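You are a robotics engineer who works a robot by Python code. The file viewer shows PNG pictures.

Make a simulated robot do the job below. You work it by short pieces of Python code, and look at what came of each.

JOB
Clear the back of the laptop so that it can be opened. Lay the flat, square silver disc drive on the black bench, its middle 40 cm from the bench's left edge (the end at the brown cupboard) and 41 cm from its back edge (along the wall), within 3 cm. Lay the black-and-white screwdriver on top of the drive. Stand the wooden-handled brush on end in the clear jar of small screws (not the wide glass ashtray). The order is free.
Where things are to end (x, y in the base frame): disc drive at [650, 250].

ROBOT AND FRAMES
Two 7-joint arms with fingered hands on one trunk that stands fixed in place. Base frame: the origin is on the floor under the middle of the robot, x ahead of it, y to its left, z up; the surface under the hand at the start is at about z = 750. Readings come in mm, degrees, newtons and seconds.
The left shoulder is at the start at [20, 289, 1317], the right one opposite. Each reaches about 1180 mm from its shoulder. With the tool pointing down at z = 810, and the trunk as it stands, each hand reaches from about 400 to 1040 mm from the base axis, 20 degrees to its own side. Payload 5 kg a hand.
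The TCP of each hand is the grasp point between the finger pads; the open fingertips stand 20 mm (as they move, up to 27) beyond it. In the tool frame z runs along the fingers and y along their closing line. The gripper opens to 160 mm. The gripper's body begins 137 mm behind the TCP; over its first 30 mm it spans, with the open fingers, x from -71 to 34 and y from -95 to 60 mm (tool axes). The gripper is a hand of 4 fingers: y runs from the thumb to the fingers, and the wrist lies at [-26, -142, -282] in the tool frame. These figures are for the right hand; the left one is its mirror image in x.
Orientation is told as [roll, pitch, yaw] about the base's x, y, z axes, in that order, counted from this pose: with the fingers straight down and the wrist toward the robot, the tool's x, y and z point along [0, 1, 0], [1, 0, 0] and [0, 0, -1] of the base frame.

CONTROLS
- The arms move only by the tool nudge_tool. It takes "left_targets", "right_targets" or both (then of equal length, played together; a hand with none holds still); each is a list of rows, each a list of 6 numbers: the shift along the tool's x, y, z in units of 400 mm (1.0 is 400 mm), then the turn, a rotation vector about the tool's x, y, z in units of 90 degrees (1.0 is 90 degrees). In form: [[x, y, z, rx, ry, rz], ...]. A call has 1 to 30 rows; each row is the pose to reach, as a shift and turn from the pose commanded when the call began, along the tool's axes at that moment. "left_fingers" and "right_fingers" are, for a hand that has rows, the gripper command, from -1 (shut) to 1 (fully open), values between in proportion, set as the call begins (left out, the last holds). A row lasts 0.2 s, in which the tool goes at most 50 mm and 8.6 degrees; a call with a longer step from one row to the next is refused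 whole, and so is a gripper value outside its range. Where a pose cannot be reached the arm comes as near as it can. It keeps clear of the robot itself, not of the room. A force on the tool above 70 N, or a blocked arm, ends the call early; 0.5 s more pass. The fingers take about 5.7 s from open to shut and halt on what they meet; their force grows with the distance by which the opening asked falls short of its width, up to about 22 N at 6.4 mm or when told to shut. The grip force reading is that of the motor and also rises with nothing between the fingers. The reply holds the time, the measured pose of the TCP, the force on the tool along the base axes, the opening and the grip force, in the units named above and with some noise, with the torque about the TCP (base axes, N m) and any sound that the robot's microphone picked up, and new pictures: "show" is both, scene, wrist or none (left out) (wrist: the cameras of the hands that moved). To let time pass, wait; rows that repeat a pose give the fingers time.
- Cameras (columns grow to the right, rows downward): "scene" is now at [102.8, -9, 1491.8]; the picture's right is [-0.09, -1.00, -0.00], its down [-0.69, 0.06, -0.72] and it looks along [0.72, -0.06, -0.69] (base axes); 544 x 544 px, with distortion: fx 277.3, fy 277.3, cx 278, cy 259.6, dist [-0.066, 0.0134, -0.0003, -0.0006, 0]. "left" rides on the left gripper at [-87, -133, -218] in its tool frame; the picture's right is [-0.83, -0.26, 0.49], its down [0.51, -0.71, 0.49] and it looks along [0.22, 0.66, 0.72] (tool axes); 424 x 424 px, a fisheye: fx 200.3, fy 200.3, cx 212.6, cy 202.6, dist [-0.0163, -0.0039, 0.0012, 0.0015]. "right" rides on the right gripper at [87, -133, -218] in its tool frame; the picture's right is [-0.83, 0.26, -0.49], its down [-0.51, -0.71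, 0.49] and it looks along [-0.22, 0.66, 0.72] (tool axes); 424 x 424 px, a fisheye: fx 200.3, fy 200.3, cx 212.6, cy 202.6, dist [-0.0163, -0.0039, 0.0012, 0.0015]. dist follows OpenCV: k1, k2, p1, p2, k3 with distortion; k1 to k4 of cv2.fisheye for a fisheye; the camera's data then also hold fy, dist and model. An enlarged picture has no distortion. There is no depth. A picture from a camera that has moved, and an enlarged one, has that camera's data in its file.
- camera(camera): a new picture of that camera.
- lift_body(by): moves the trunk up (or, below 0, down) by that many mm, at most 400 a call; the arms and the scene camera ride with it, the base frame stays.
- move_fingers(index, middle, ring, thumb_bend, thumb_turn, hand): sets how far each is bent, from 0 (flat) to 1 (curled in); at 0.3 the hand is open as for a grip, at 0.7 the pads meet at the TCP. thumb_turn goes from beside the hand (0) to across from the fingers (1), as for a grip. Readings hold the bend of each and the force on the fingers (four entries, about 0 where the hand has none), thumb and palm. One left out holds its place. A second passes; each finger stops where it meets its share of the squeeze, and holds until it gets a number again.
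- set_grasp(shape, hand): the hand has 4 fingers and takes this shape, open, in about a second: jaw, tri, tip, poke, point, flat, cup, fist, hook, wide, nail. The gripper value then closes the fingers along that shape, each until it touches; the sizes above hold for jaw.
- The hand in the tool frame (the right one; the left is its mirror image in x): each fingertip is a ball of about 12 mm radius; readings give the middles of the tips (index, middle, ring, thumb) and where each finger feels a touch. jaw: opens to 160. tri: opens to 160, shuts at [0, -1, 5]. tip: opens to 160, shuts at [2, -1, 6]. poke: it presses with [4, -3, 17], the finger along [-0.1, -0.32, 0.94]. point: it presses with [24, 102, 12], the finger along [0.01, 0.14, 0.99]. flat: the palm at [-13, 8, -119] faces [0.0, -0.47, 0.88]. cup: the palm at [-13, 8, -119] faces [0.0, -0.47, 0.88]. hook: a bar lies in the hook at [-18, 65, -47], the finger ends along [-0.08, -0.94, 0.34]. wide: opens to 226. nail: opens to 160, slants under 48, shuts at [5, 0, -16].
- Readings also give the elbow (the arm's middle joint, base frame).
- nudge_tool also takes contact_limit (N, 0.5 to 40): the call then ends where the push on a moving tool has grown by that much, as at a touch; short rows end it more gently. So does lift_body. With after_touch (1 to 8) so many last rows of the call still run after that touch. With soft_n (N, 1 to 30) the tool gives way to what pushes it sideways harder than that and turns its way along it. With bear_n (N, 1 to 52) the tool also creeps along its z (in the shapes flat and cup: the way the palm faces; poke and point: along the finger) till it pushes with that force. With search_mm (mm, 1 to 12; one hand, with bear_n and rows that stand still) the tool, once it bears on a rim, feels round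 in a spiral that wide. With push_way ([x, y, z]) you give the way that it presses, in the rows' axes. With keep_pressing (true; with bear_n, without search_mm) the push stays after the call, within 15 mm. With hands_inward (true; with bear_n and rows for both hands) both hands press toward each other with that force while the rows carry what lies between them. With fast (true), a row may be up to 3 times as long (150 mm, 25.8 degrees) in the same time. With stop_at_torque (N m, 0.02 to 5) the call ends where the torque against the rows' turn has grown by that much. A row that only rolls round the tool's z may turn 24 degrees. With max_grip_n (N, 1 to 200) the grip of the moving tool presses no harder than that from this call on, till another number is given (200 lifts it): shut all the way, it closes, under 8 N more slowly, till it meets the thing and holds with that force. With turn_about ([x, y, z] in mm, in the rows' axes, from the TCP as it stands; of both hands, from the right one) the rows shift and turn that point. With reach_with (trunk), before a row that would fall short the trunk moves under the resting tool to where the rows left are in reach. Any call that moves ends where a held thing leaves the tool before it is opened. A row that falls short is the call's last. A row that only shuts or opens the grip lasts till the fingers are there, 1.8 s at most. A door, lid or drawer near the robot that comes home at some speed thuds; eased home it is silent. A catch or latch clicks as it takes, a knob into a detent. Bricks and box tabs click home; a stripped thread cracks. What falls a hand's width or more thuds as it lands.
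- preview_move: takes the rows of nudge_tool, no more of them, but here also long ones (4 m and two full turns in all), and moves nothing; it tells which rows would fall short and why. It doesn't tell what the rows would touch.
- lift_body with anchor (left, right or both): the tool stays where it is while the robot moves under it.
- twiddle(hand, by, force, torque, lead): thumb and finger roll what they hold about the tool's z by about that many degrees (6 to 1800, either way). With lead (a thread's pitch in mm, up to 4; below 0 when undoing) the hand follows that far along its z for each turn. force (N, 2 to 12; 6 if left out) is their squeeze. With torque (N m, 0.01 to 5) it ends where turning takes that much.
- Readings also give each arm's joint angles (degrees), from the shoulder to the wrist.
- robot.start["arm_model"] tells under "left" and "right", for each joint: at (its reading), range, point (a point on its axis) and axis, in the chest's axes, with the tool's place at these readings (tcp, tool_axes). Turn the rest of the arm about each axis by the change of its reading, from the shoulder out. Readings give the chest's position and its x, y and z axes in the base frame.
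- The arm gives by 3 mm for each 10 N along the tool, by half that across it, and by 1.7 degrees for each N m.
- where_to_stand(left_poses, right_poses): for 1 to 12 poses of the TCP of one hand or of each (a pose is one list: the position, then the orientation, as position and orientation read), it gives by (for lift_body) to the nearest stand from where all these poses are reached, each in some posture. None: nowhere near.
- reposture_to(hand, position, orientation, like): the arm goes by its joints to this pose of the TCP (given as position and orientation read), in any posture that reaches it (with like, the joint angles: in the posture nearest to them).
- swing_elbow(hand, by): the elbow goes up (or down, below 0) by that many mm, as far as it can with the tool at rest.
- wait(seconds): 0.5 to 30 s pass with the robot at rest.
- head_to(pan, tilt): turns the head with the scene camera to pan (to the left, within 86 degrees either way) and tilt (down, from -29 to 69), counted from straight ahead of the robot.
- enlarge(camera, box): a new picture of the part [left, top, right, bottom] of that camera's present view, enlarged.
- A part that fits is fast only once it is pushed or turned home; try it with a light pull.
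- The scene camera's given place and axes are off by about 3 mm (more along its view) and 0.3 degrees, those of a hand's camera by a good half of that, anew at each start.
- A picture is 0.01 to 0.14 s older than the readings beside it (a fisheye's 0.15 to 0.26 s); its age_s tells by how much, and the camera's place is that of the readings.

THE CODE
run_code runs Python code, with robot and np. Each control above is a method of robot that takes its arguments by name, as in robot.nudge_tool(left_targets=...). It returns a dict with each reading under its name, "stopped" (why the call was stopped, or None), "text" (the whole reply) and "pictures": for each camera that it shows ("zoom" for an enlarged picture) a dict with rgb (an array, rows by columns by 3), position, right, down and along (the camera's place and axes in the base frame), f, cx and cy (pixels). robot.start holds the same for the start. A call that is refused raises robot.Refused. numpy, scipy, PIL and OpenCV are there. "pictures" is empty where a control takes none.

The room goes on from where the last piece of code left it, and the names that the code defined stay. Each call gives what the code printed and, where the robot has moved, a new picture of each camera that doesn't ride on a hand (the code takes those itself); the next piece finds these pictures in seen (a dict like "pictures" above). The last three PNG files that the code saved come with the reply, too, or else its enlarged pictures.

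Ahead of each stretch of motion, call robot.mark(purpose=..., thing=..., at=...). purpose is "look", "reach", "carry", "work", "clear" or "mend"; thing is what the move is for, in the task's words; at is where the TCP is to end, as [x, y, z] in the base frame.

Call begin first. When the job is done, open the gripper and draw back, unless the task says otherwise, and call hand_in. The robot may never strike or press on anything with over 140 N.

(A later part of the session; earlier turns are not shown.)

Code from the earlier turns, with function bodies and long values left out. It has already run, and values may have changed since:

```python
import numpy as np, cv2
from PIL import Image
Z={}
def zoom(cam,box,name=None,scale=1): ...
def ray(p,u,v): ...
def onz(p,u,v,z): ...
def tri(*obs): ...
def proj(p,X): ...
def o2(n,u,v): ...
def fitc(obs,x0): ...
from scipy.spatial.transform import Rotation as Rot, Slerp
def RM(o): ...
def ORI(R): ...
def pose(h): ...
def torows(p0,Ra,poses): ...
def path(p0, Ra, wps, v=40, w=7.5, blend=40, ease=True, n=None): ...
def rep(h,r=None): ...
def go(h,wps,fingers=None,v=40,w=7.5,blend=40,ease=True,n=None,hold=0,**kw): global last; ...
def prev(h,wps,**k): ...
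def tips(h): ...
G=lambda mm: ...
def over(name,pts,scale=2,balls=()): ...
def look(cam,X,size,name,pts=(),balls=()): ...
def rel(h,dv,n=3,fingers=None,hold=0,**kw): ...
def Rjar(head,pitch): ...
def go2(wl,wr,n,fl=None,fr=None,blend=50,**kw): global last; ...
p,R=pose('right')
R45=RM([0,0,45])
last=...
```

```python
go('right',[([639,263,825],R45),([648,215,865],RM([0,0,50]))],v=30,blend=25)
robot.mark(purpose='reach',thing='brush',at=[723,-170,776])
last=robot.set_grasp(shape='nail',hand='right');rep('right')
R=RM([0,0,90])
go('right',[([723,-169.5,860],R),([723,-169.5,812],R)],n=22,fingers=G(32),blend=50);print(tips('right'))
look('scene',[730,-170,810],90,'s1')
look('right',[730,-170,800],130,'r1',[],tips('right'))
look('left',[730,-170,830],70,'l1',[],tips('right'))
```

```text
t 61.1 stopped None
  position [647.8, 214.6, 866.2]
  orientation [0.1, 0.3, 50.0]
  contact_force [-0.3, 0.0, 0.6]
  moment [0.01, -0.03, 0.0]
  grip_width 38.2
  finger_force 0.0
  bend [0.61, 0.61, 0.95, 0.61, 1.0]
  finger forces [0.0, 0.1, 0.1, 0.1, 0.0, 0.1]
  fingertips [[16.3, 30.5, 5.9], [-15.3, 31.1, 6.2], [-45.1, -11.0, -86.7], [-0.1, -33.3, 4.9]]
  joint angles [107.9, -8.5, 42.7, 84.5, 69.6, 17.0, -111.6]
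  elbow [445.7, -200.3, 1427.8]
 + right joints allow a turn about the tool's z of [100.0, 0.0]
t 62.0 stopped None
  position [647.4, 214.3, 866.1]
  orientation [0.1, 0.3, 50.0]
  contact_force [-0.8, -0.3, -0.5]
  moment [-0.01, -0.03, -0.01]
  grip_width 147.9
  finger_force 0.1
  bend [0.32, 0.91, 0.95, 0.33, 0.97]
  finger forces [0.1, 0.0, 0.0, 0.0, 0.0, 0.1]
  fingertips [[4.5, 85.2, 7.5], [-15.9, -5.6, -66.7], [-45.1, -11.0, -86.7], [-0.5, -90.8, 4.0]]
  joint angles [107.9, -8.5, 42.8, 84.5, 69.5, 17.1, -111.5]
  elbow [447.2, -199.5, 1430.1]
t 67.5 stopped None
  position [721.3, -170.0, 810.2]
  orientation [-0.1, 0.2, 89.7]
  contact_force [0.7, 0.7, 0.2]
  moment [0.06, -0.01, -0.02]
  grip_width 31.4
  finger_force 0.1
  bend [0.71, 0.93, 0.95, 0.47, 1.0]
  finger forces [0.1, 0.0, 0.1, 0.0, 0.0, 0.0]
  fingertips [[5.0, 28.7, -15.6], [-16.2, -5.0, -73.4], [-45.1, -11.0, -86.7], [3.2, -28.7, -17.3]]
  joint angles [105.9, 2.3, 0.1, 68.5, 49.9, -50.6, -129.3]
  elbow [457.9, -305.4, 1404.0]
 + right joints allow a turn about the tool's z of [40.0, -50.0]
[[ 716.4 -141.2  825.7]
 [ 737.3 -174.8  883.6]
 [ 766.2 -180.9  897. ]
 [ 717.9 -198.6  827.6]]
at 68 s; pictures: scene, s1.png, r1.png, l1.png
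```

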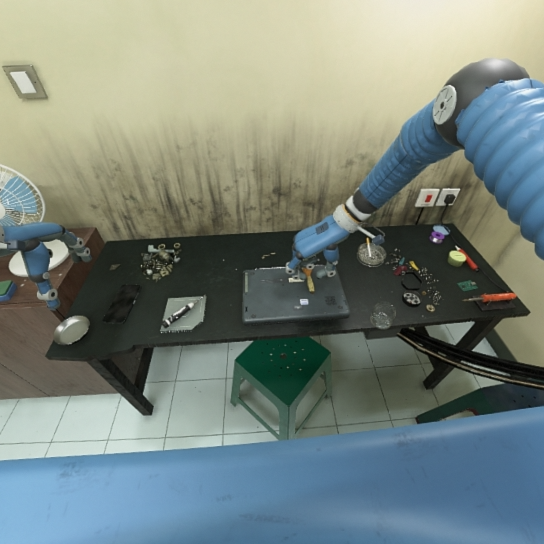

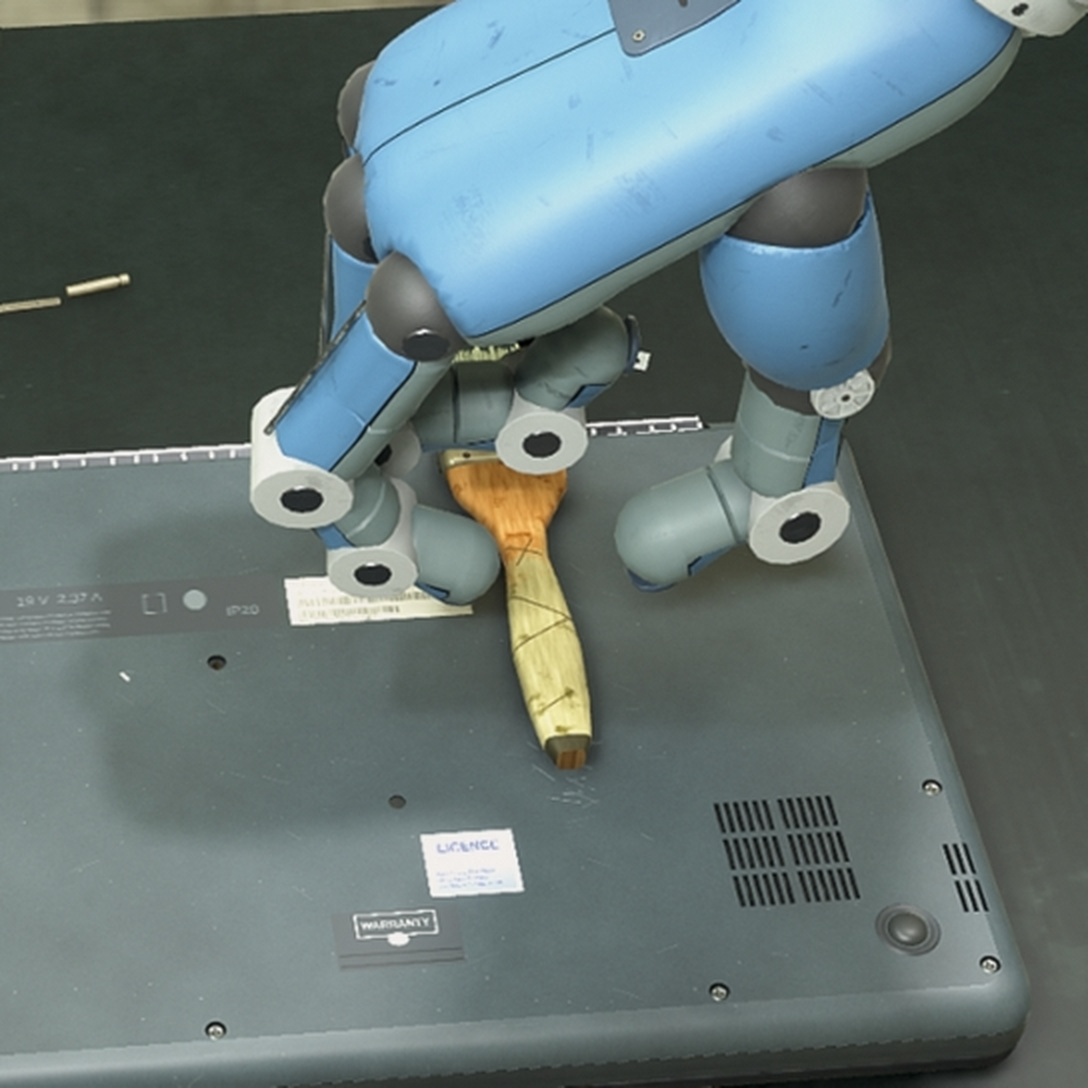

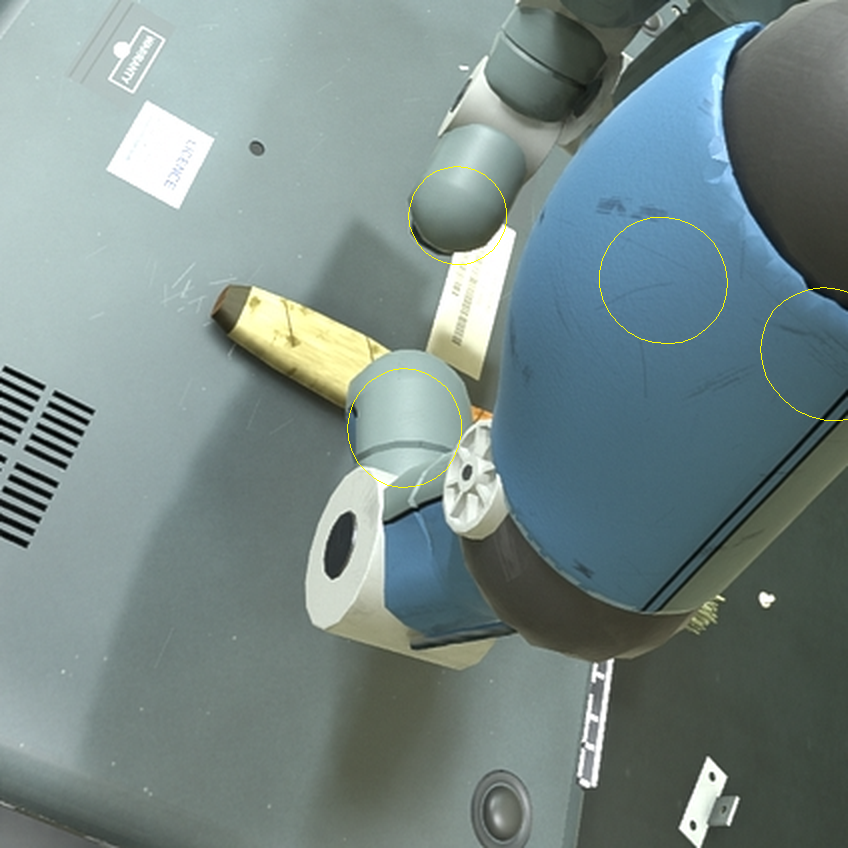

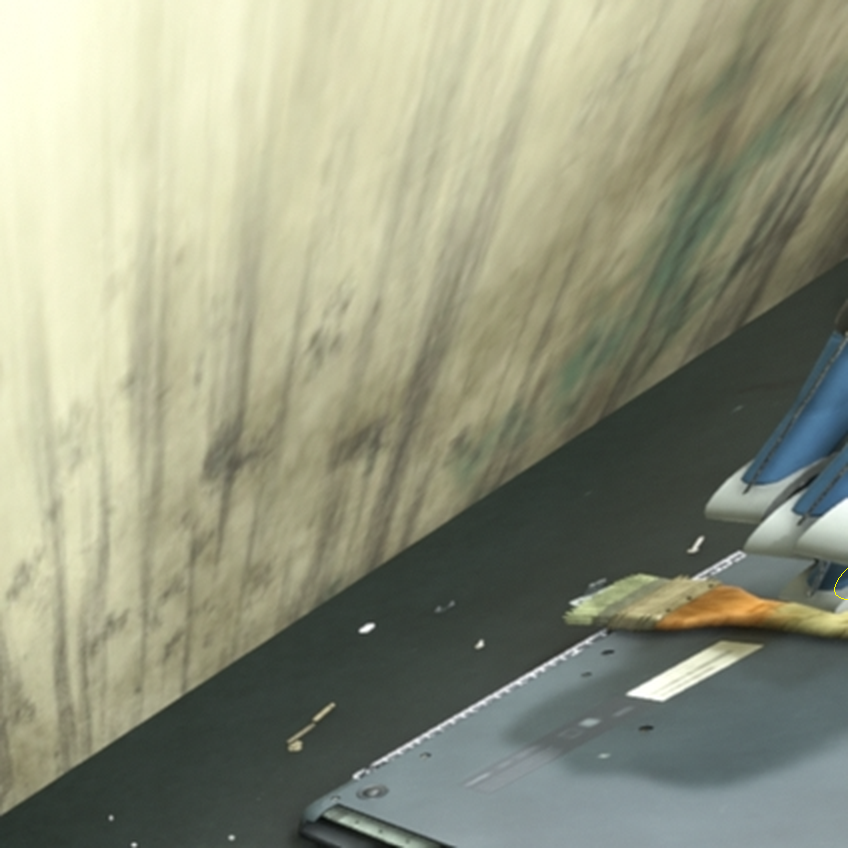

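```python
print(tri(o2('s1',570,692),o2('r1',288,335)),tri(o2('s1',572,759),o2('r1',218,303)),tri(o2('s1',397,801),o2('r1',256,148)))
p0,Ra=pose('right')
prev('right',path(p0,Ra,[([720,-175,870],R),([575,-340,965],Rjar(90,12)),([575,-340,870],Rjar(90,12))]))
go('right',[([726,-169.5,792],R),([726,-169.5,771],R)],v=4,blend=5,contact_limit=3);print(tips('right'))
look('scene',[725,-170,790],50,'s1')
look('right',[725,-170,785],100,'r1',[],tips('right'))
```

```text
(array([ 697.1, -171.5,  788.2]), [0.2, 0.2]) (array([ 678.9, -169.3,  781.6]), [0.3, 0.3]) (array([ 671.2, -119.8,  778. ]), [0.4, 0.4])
every row is in reach
right fingertips at the last pose, as now bent (base frame): [[605.0, -353.0, 878.0], [571.0, -415.0, 871.0], [565.0, -434.0, 844.0], [547.0, -355.0, 876.0]]
t 70.8 stopped stopped in row 12 (right hand): the force on the tool changed by as much as was asked; the commanded pose now lies on the row's line, as far along as the tool got
  position [726.5, -166.8, 774.1]
  orientation [0.0, -0.3, 90.2]
  contact_force [0.2, 0.0, 0.3]
  moment [-0.02, 0.03, 0.02]
  grip_width 31.4
  finger_force 0.1
  bend [0.71, 0.93, 0.95, 0.47, 1.0]
  finger forces [0.6, 0.1, 0.0, 0.1, 0.0, 0.1]
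  fingertips [[5.0, 28.7, -15.6], [-16.2, -5.0, -73.4], [-45.1, -11.0, -86.7], [3.2, -28.7, -17.3]]
  joint angles [100.9, 1.9, -0.2, 63.2, 50.5, -51.7, -129.8]
  elbow [463.5, -305.8, 1366.4]
 + right_touch [[11.4, 23.1, -0.9], None, None, None]
 + right joints allow a turn about the tool's z of [40.0, -40.0]
 + stopped in row 12 (right hand) the force on the tool changed by as much as was asked; the commanded pose now lies on the row's line, as far along as the tool got
[[ 721.4 -138.2  789.9]
 [ 742.7 -172.1  847.5]
 [ 771.6 -178.1  860.7]
 [ 723.4 -195.6  791.2]]
at 71 s; pictures: scene, s1.png, r1.png
```

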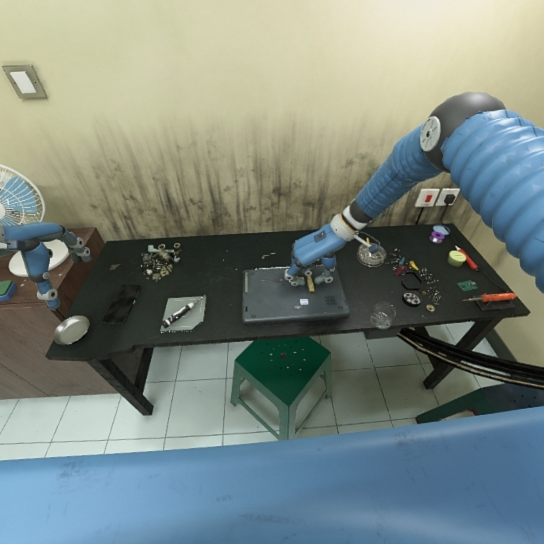

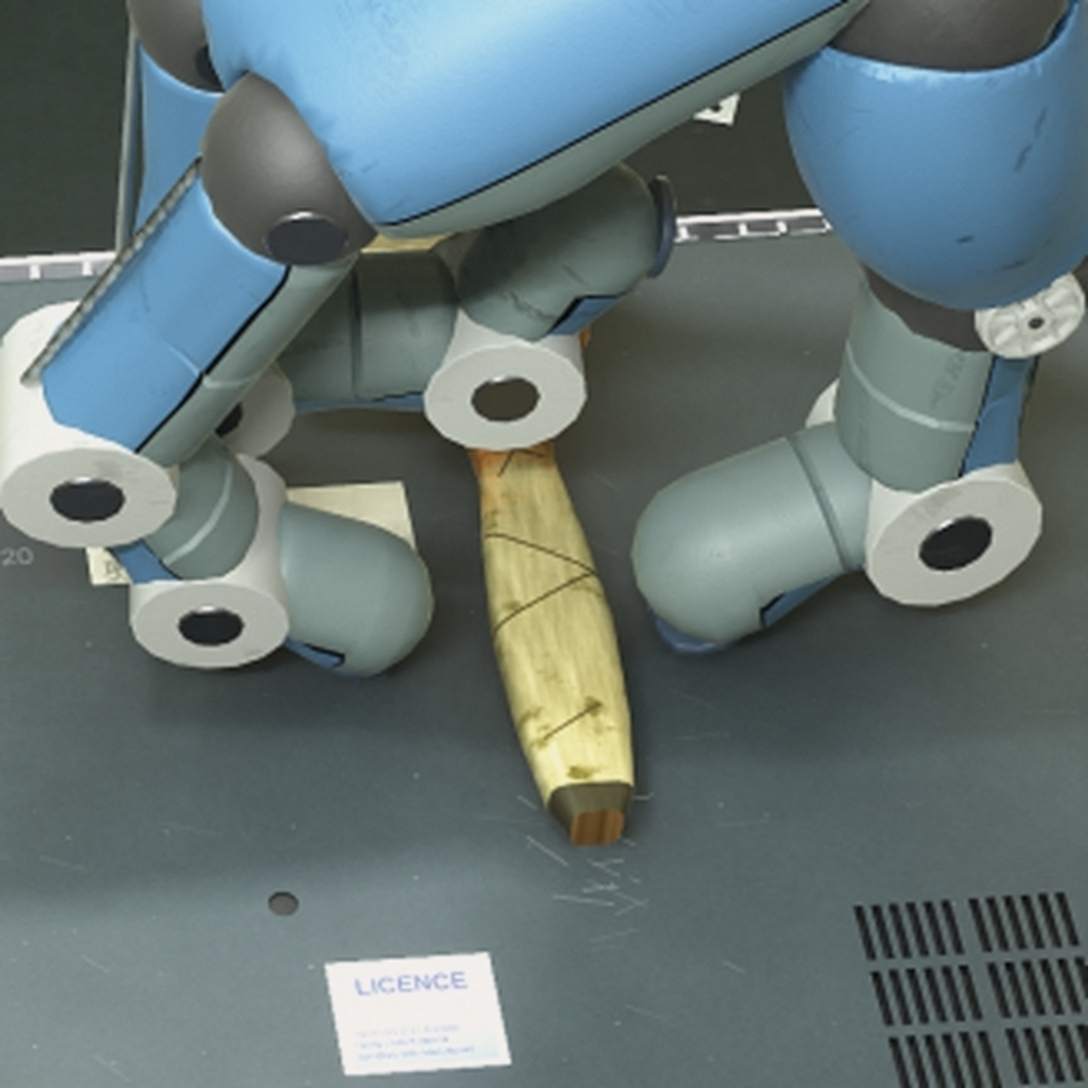

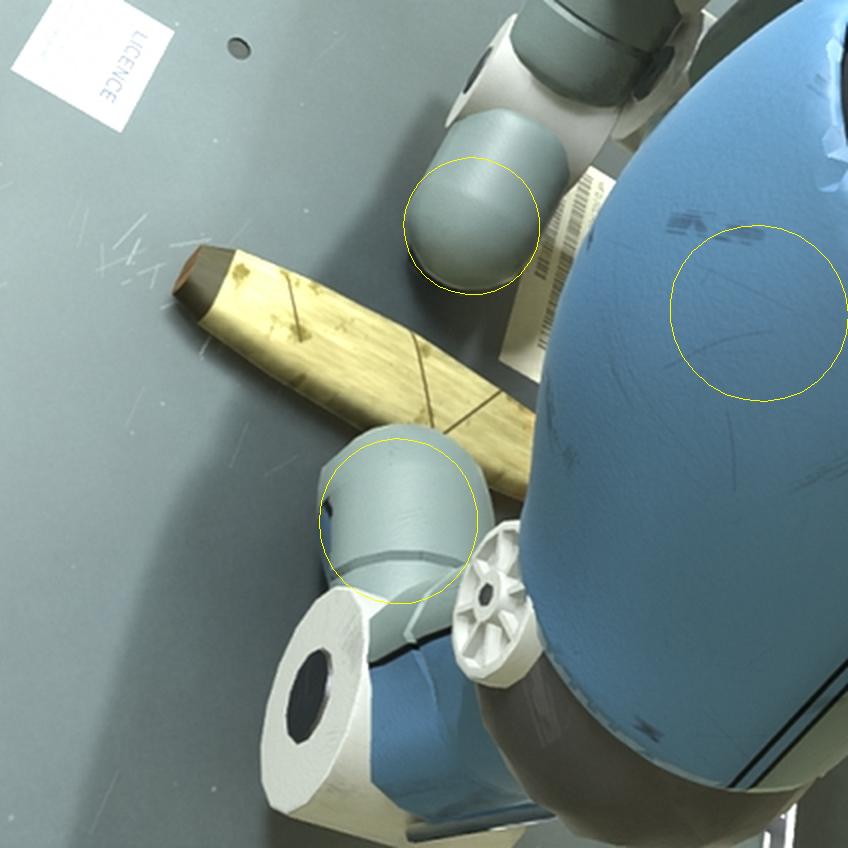

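```python
last=robot.nudge_tool(right_targets=[[0,-1.5/400,0,0,0,0]]*6,right_fingers=-1,max_grip_n=10,bear_n=3);rep('right');print(tips('right'))
look('scene',[725,-170,790],50,'s1')
look('right',[725,-170,785],100,'r1',[],tips('right'))
```

```text
t 72.5 stopped None
  position [727.5, -169.2, 774.5]
  orientation [0.0, -0.3, 90.2]
  contact_force [-0.6, -0.5, 3.1]
  moment [0.01, -0.01, -0.02]
  grip_width 11.0
  finger_force 5.1
  bend [0.73, 0.97, 0.98, 0.55, 1.0]
  finger forces [5.5, 0.1, 0.0, 0.1, 5.2, 0.1]
  fingertips [[6.8, 17.3, -14.8], [-15.1, -4.5, -82.9], [-44.9, -10.2, -95.3], [2.6, -21.3, -18.3]]
  joint angles [100.7, 2.0, -0.3, 62.9, 50.4, -51.9, -129.6]
  elbow [462.9, -305.6, 1367.9]
 + left_mean force [0.1, -0.08, -0.1]
 + right_mean force [-0.08, 0.55, 1.83]
 + right_touch [[7.7, 7.1, -8.6], None, None, [4.1, -11.8, -10.2]]
 + right joints allow a turn about the tool's z of [40.0, -40.0]
[[ 720.6 -152.   789.4]
 [ 742.6 -174.1  857.4]
 [ 772.4 -179.7  869.7]
 [ 725.  -190.6  792.7]]
at 72 s; pictures: scene, s1.png, r1.png
```

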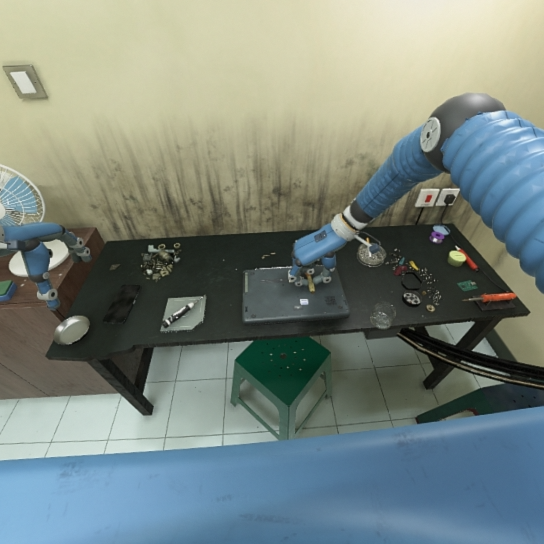

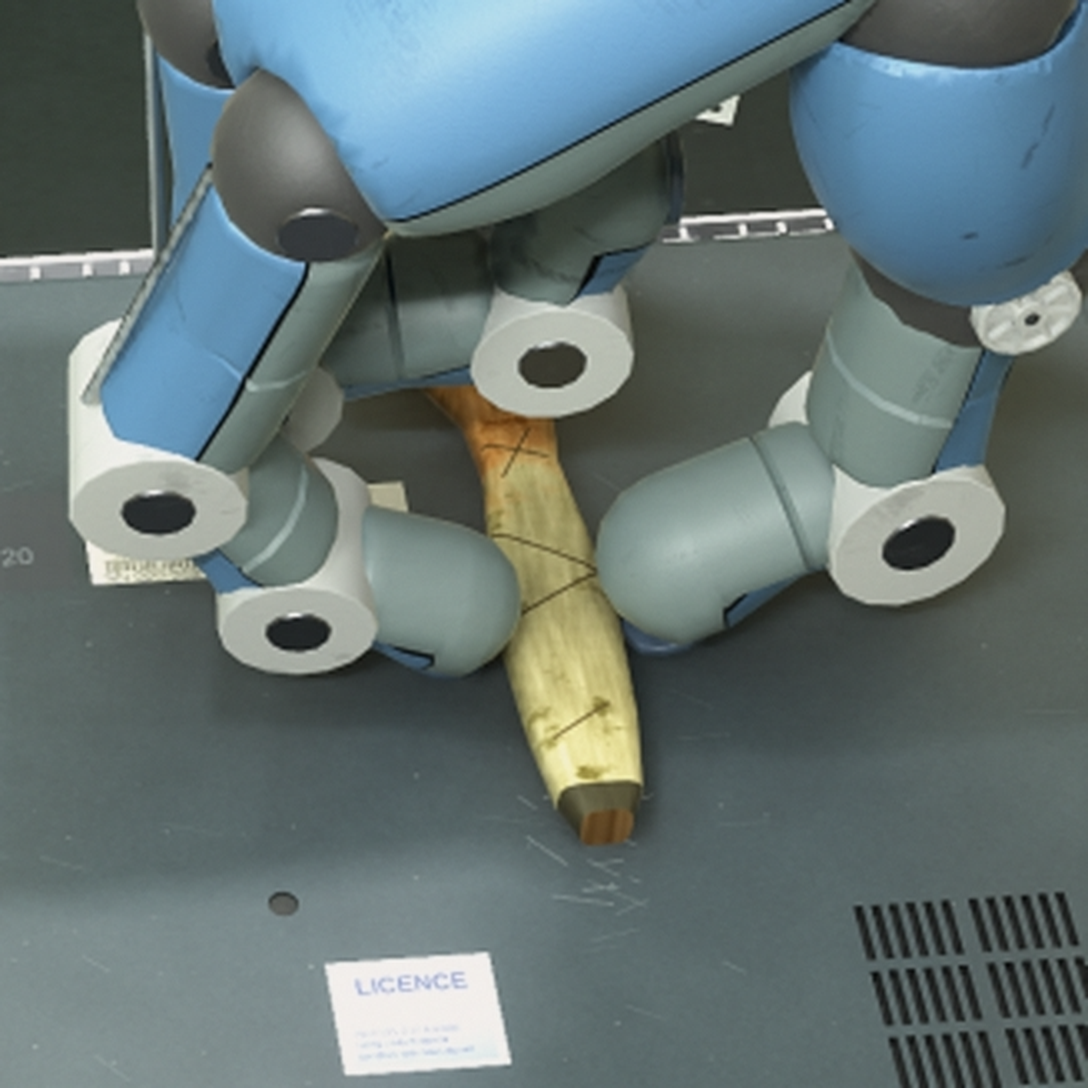

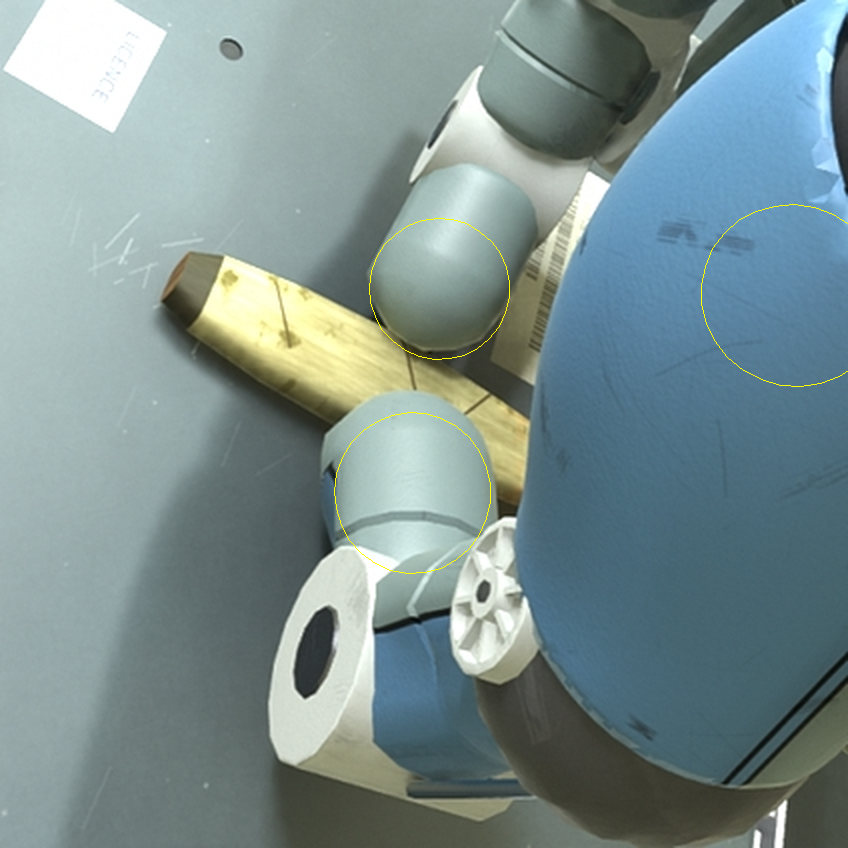

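```python
robot.mark(purpose='carry',thing='brush',at=[575,-340,870])
rel('right',[0,0,16],n=5);print(tips('right'))
look('scene',[745,-170,795],65,'s1')
look('right',[745,-170,795],130,'r1',[],tips('right'))
look('left',[830,-170,830],70,'l1')
```

```text
t 74.0 stopped None
  position [726.5, -168.7, 789.2]
  orientation [0.0, -0.3, 90.3]
  contact_force [0.0, -0.3, 0.1]
  moment [0.04, 0.02, 0.0]
  grip_width 6.2
  finger_force 9.9
  bend [0.73, 1.0, 1.0, 0.55, 1.0]
  finger forces [9.4, 0.0, 0.0, 0.0, 9.4, 0.1]
  fingertips [[5.4, 14.3, -14.2], [-15.1, -4.0, -91.7], [-45.2, -7.3, -102.1], [2.8, -20.9, -16.9]]
  joint angles [102.5, 2.1, -0.2, 64.5, 50.0, -51.9, -129.3]
  elbow [463.4, -308.0, 1379.1]
 + right_touch [[0.2, 7.0, -3.8], None, None, [-2.2, -11.2, -4.1]]
 + right joints allow a turn about the tool's z of [40.0, -40.0]
[[ 721.  -154.5  803.5]
 [ 741.6 -173.1  880.9]
 [ 771.7 -176.3  891.3]
 [ 723.8 -189.7  806. ]]
at 74 s; pictures: scene, s1.png, r1.png, l1.png
```

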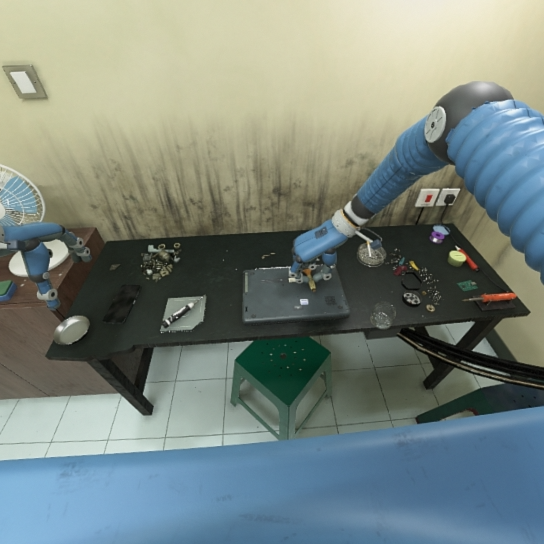

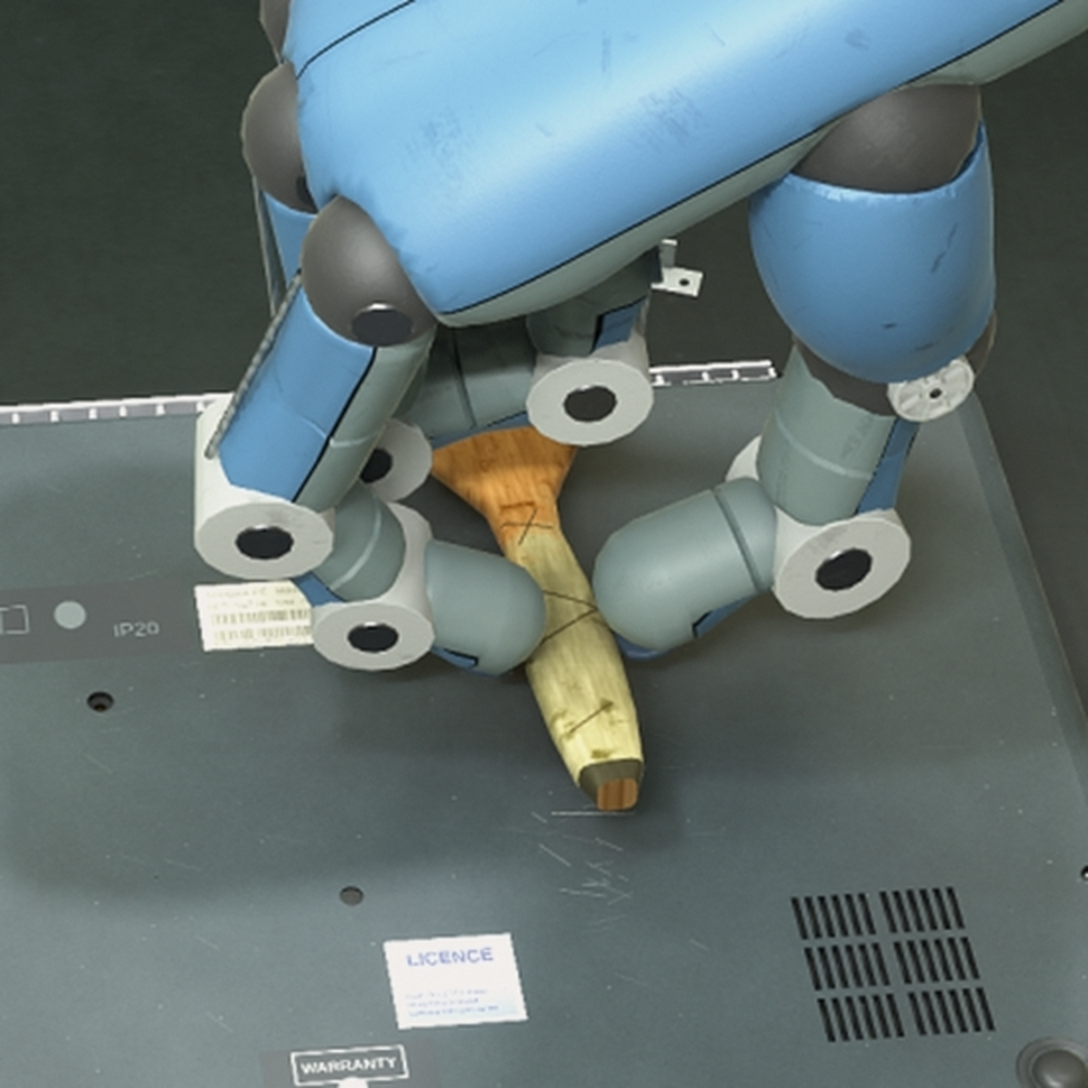

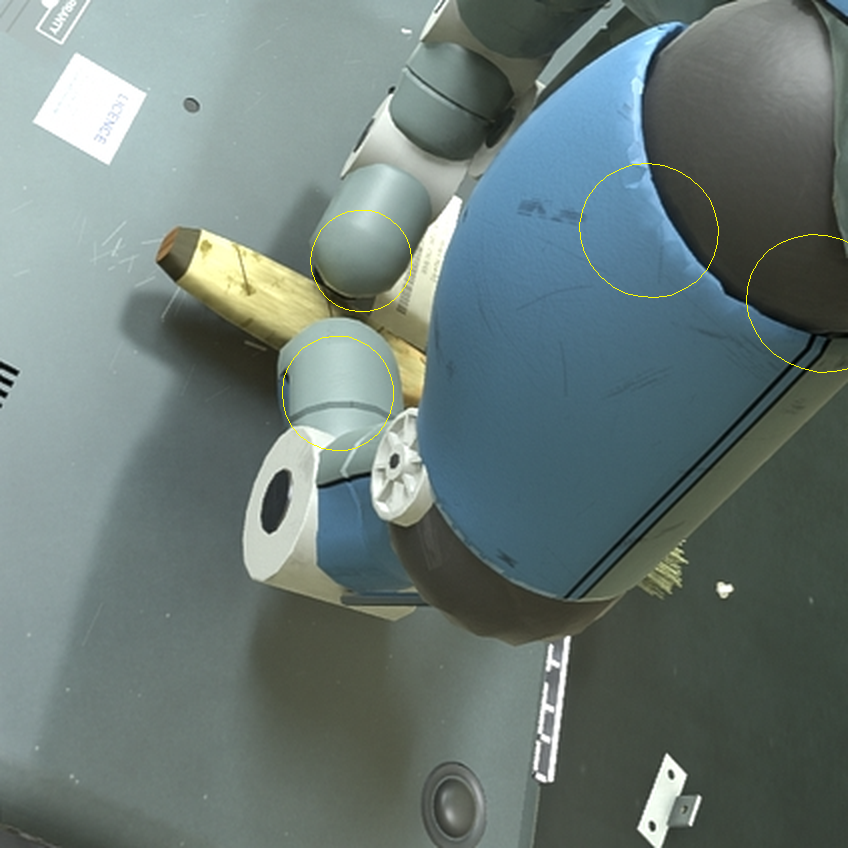

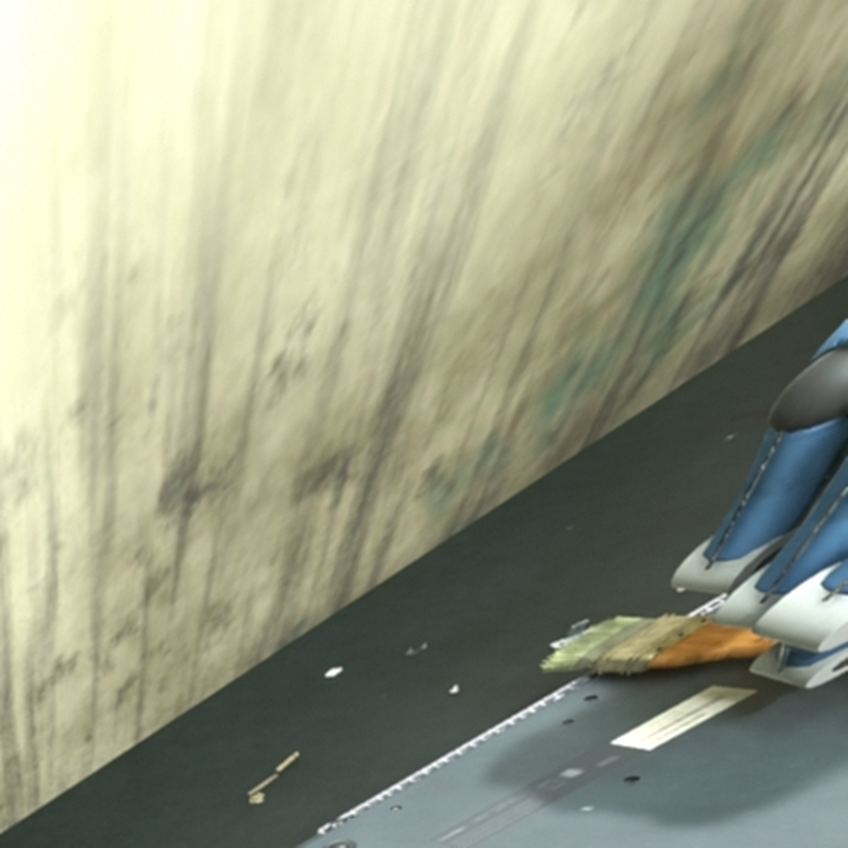

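```python
def totool(h,X):
    p,R=pose(h);return (R.T@(np.array(X)-p)).round(1)
e=tri(o2('s1',617,794),o2('r1',167,245));k=tri(o2('s1',606,706),o2('r1',246,284));print(e,k,totool('right',e[0]),totool('right',k[0]))
def wrist(name,box=(150,170,290,310)):
    zoom('right',box,name,2)
wrist('w0',(130,180,290,340))
p,R=pose('right')
Rn=Rot.from_rotvec([0,10,-8],degrees=True).as_matrix()@R
go('right',[(p+[-3,0,16],R),(p+[-22,0,48],Rn)],n=7,blend=20);print(tips('right'))
look('scene',[735,-175,820],75,'s1')
wrist('w1',(130,180,290,340))
look('left',[830,-170,830],70,'l1')
```

```text
(array([ 677.9, -172.3,  795.6]), [0.6, 0.6]) (array([ 697.3, -173.4,  799.3]), [0.5, 0.5]) [48.6 -3.3 -6.4] [ 29.2  -4.5 -10.1]
t 75.8 stopped None
  position [706.4, -168.7, 837.0]
  orientation [9.7, 0.8, 82.2]
  contact_force [0.5, 0.6, -0.5]
  moment [-0.04, 0.0, 0.02]
  grip_width 6.3
  finger_force 9.8
  bend [0.73, 1.0, 1.0, 0.55, 1.0]
  finger forces [9.3, 0.0, 0.0, 0.0, 9.3, 0.0]
  fingertips [[5.4, 14.3, -14.2], [-15.4, -4.1, -92.6], [-44.0, -6.7, -102.2], [2.8, -20.9, -16.9]]
  joint angles [106.5, 1.0, -2.7, 66.4, 49.4, -57.0, -115.1]
  elbow [459.6, -297.7, 1410.9]
 + right_touch [[-0.6, 7.1, -4.2], None, None, [-2.1, -11.2, -2.6]]
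 + right joints allow a turn about the tool's z of [60.0, -40.0]
[[ 705.5 -153.9  851.7]
 [ 736.5 -175.7  925.7]
 [ 765.7 -182.3  930.4]
 [ 703.7 -189.2  854.4]]
at 76 s; pictures: scene, s1.png, w1.png, l1.png
```

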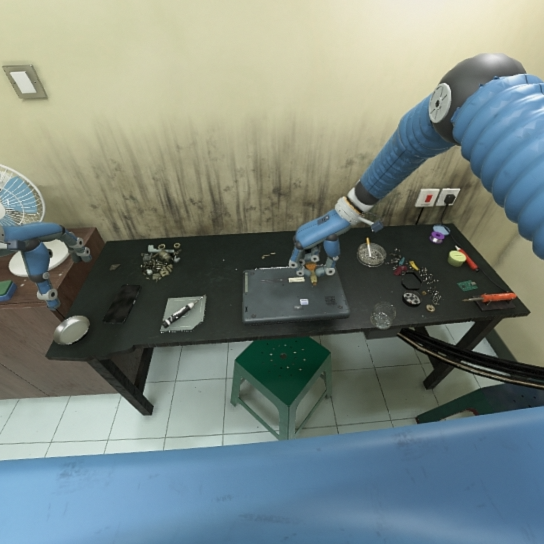

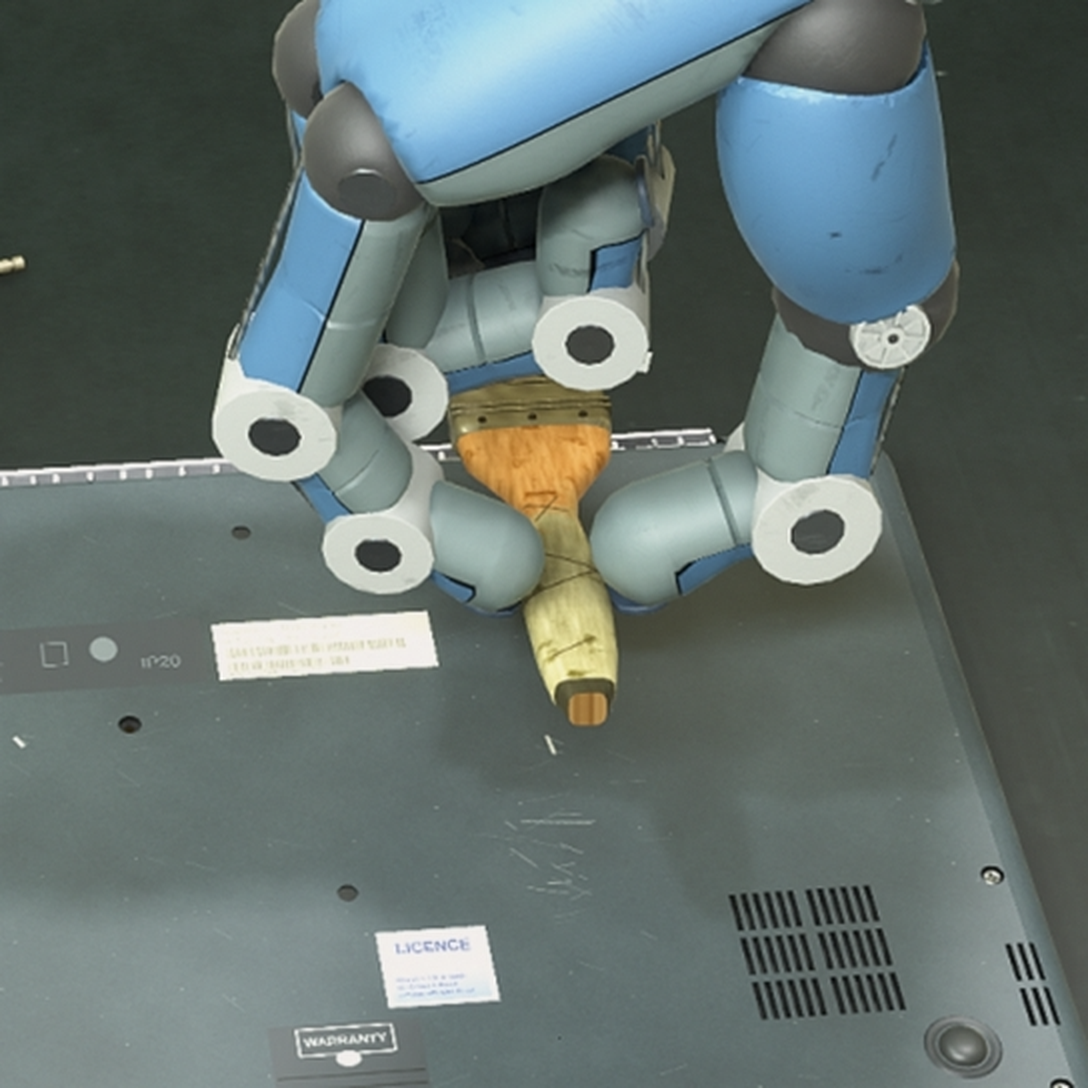

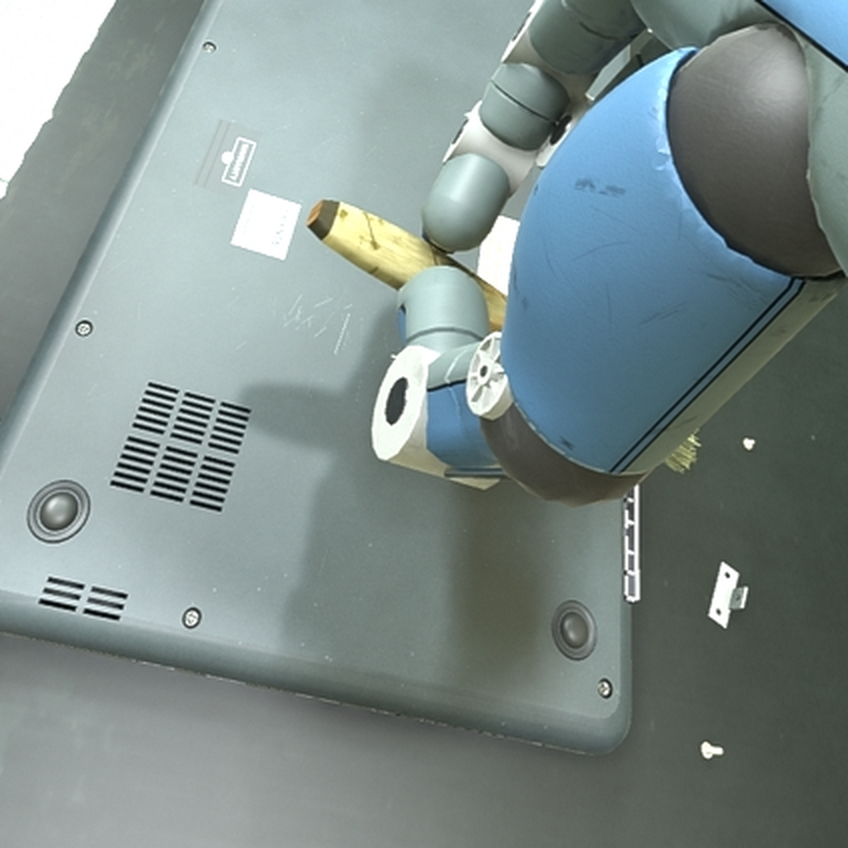

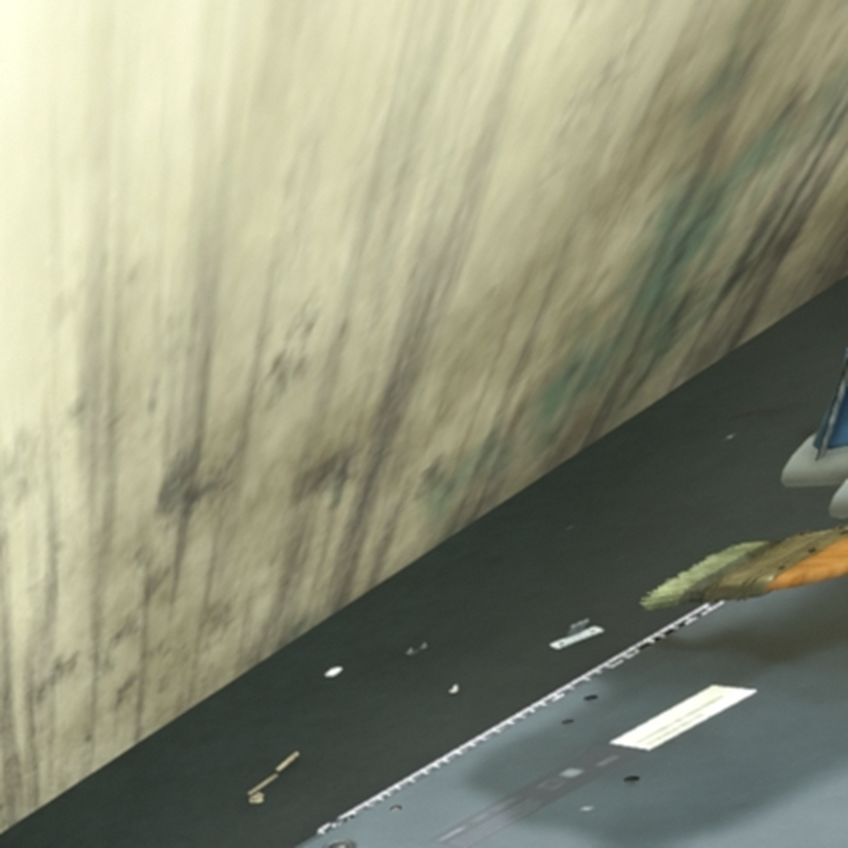

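```python
e=tri(o2('s1',588,709),o2('w1',314,212));k=tri(o2('s1',586,640),o2('w1',374,244));rv=tri(o2('s1',482,420),o2('l1',809,552));rm=tri(o2('s1',533,416),o2('l1',840,534))
for n,a in dict(e=e,k=k,rv=rv,rm=rm).items():print(n,a,totool('right',a[0]))
a=Z['w0']['rgb'];b=Z['w1']['rgb']
Image.fromarray(np.dstack([a[...,0],b[...,1],b[...,2]])).resize((848,848),Image.LANCZOS).save('d.png')
zoom('scene',[360,240,544,424],'s3',2)
look('right',[575,-375,780],70,'r3')
```

```text
e (array([ 658.4, -165.8,  850.5]), [0.6, 0.6]) [49.5 -3.8 -5.2]
k (array([ 679.1, -169.4,  849.1]), [0.4, 0.4]) [28.6 -4.6 -7.3]
rv (array([ 763.8, -161.8,  835.7]), [1.8, 1.8]) [-55.3  14.6  -8.3]
rm (array([ 763.4, -173.8,  836.3]), [1.7, 1.7]) [-56.5   2.7  -9. ]
at 76 s; pictures: d.png, s3.png, r3.png
```

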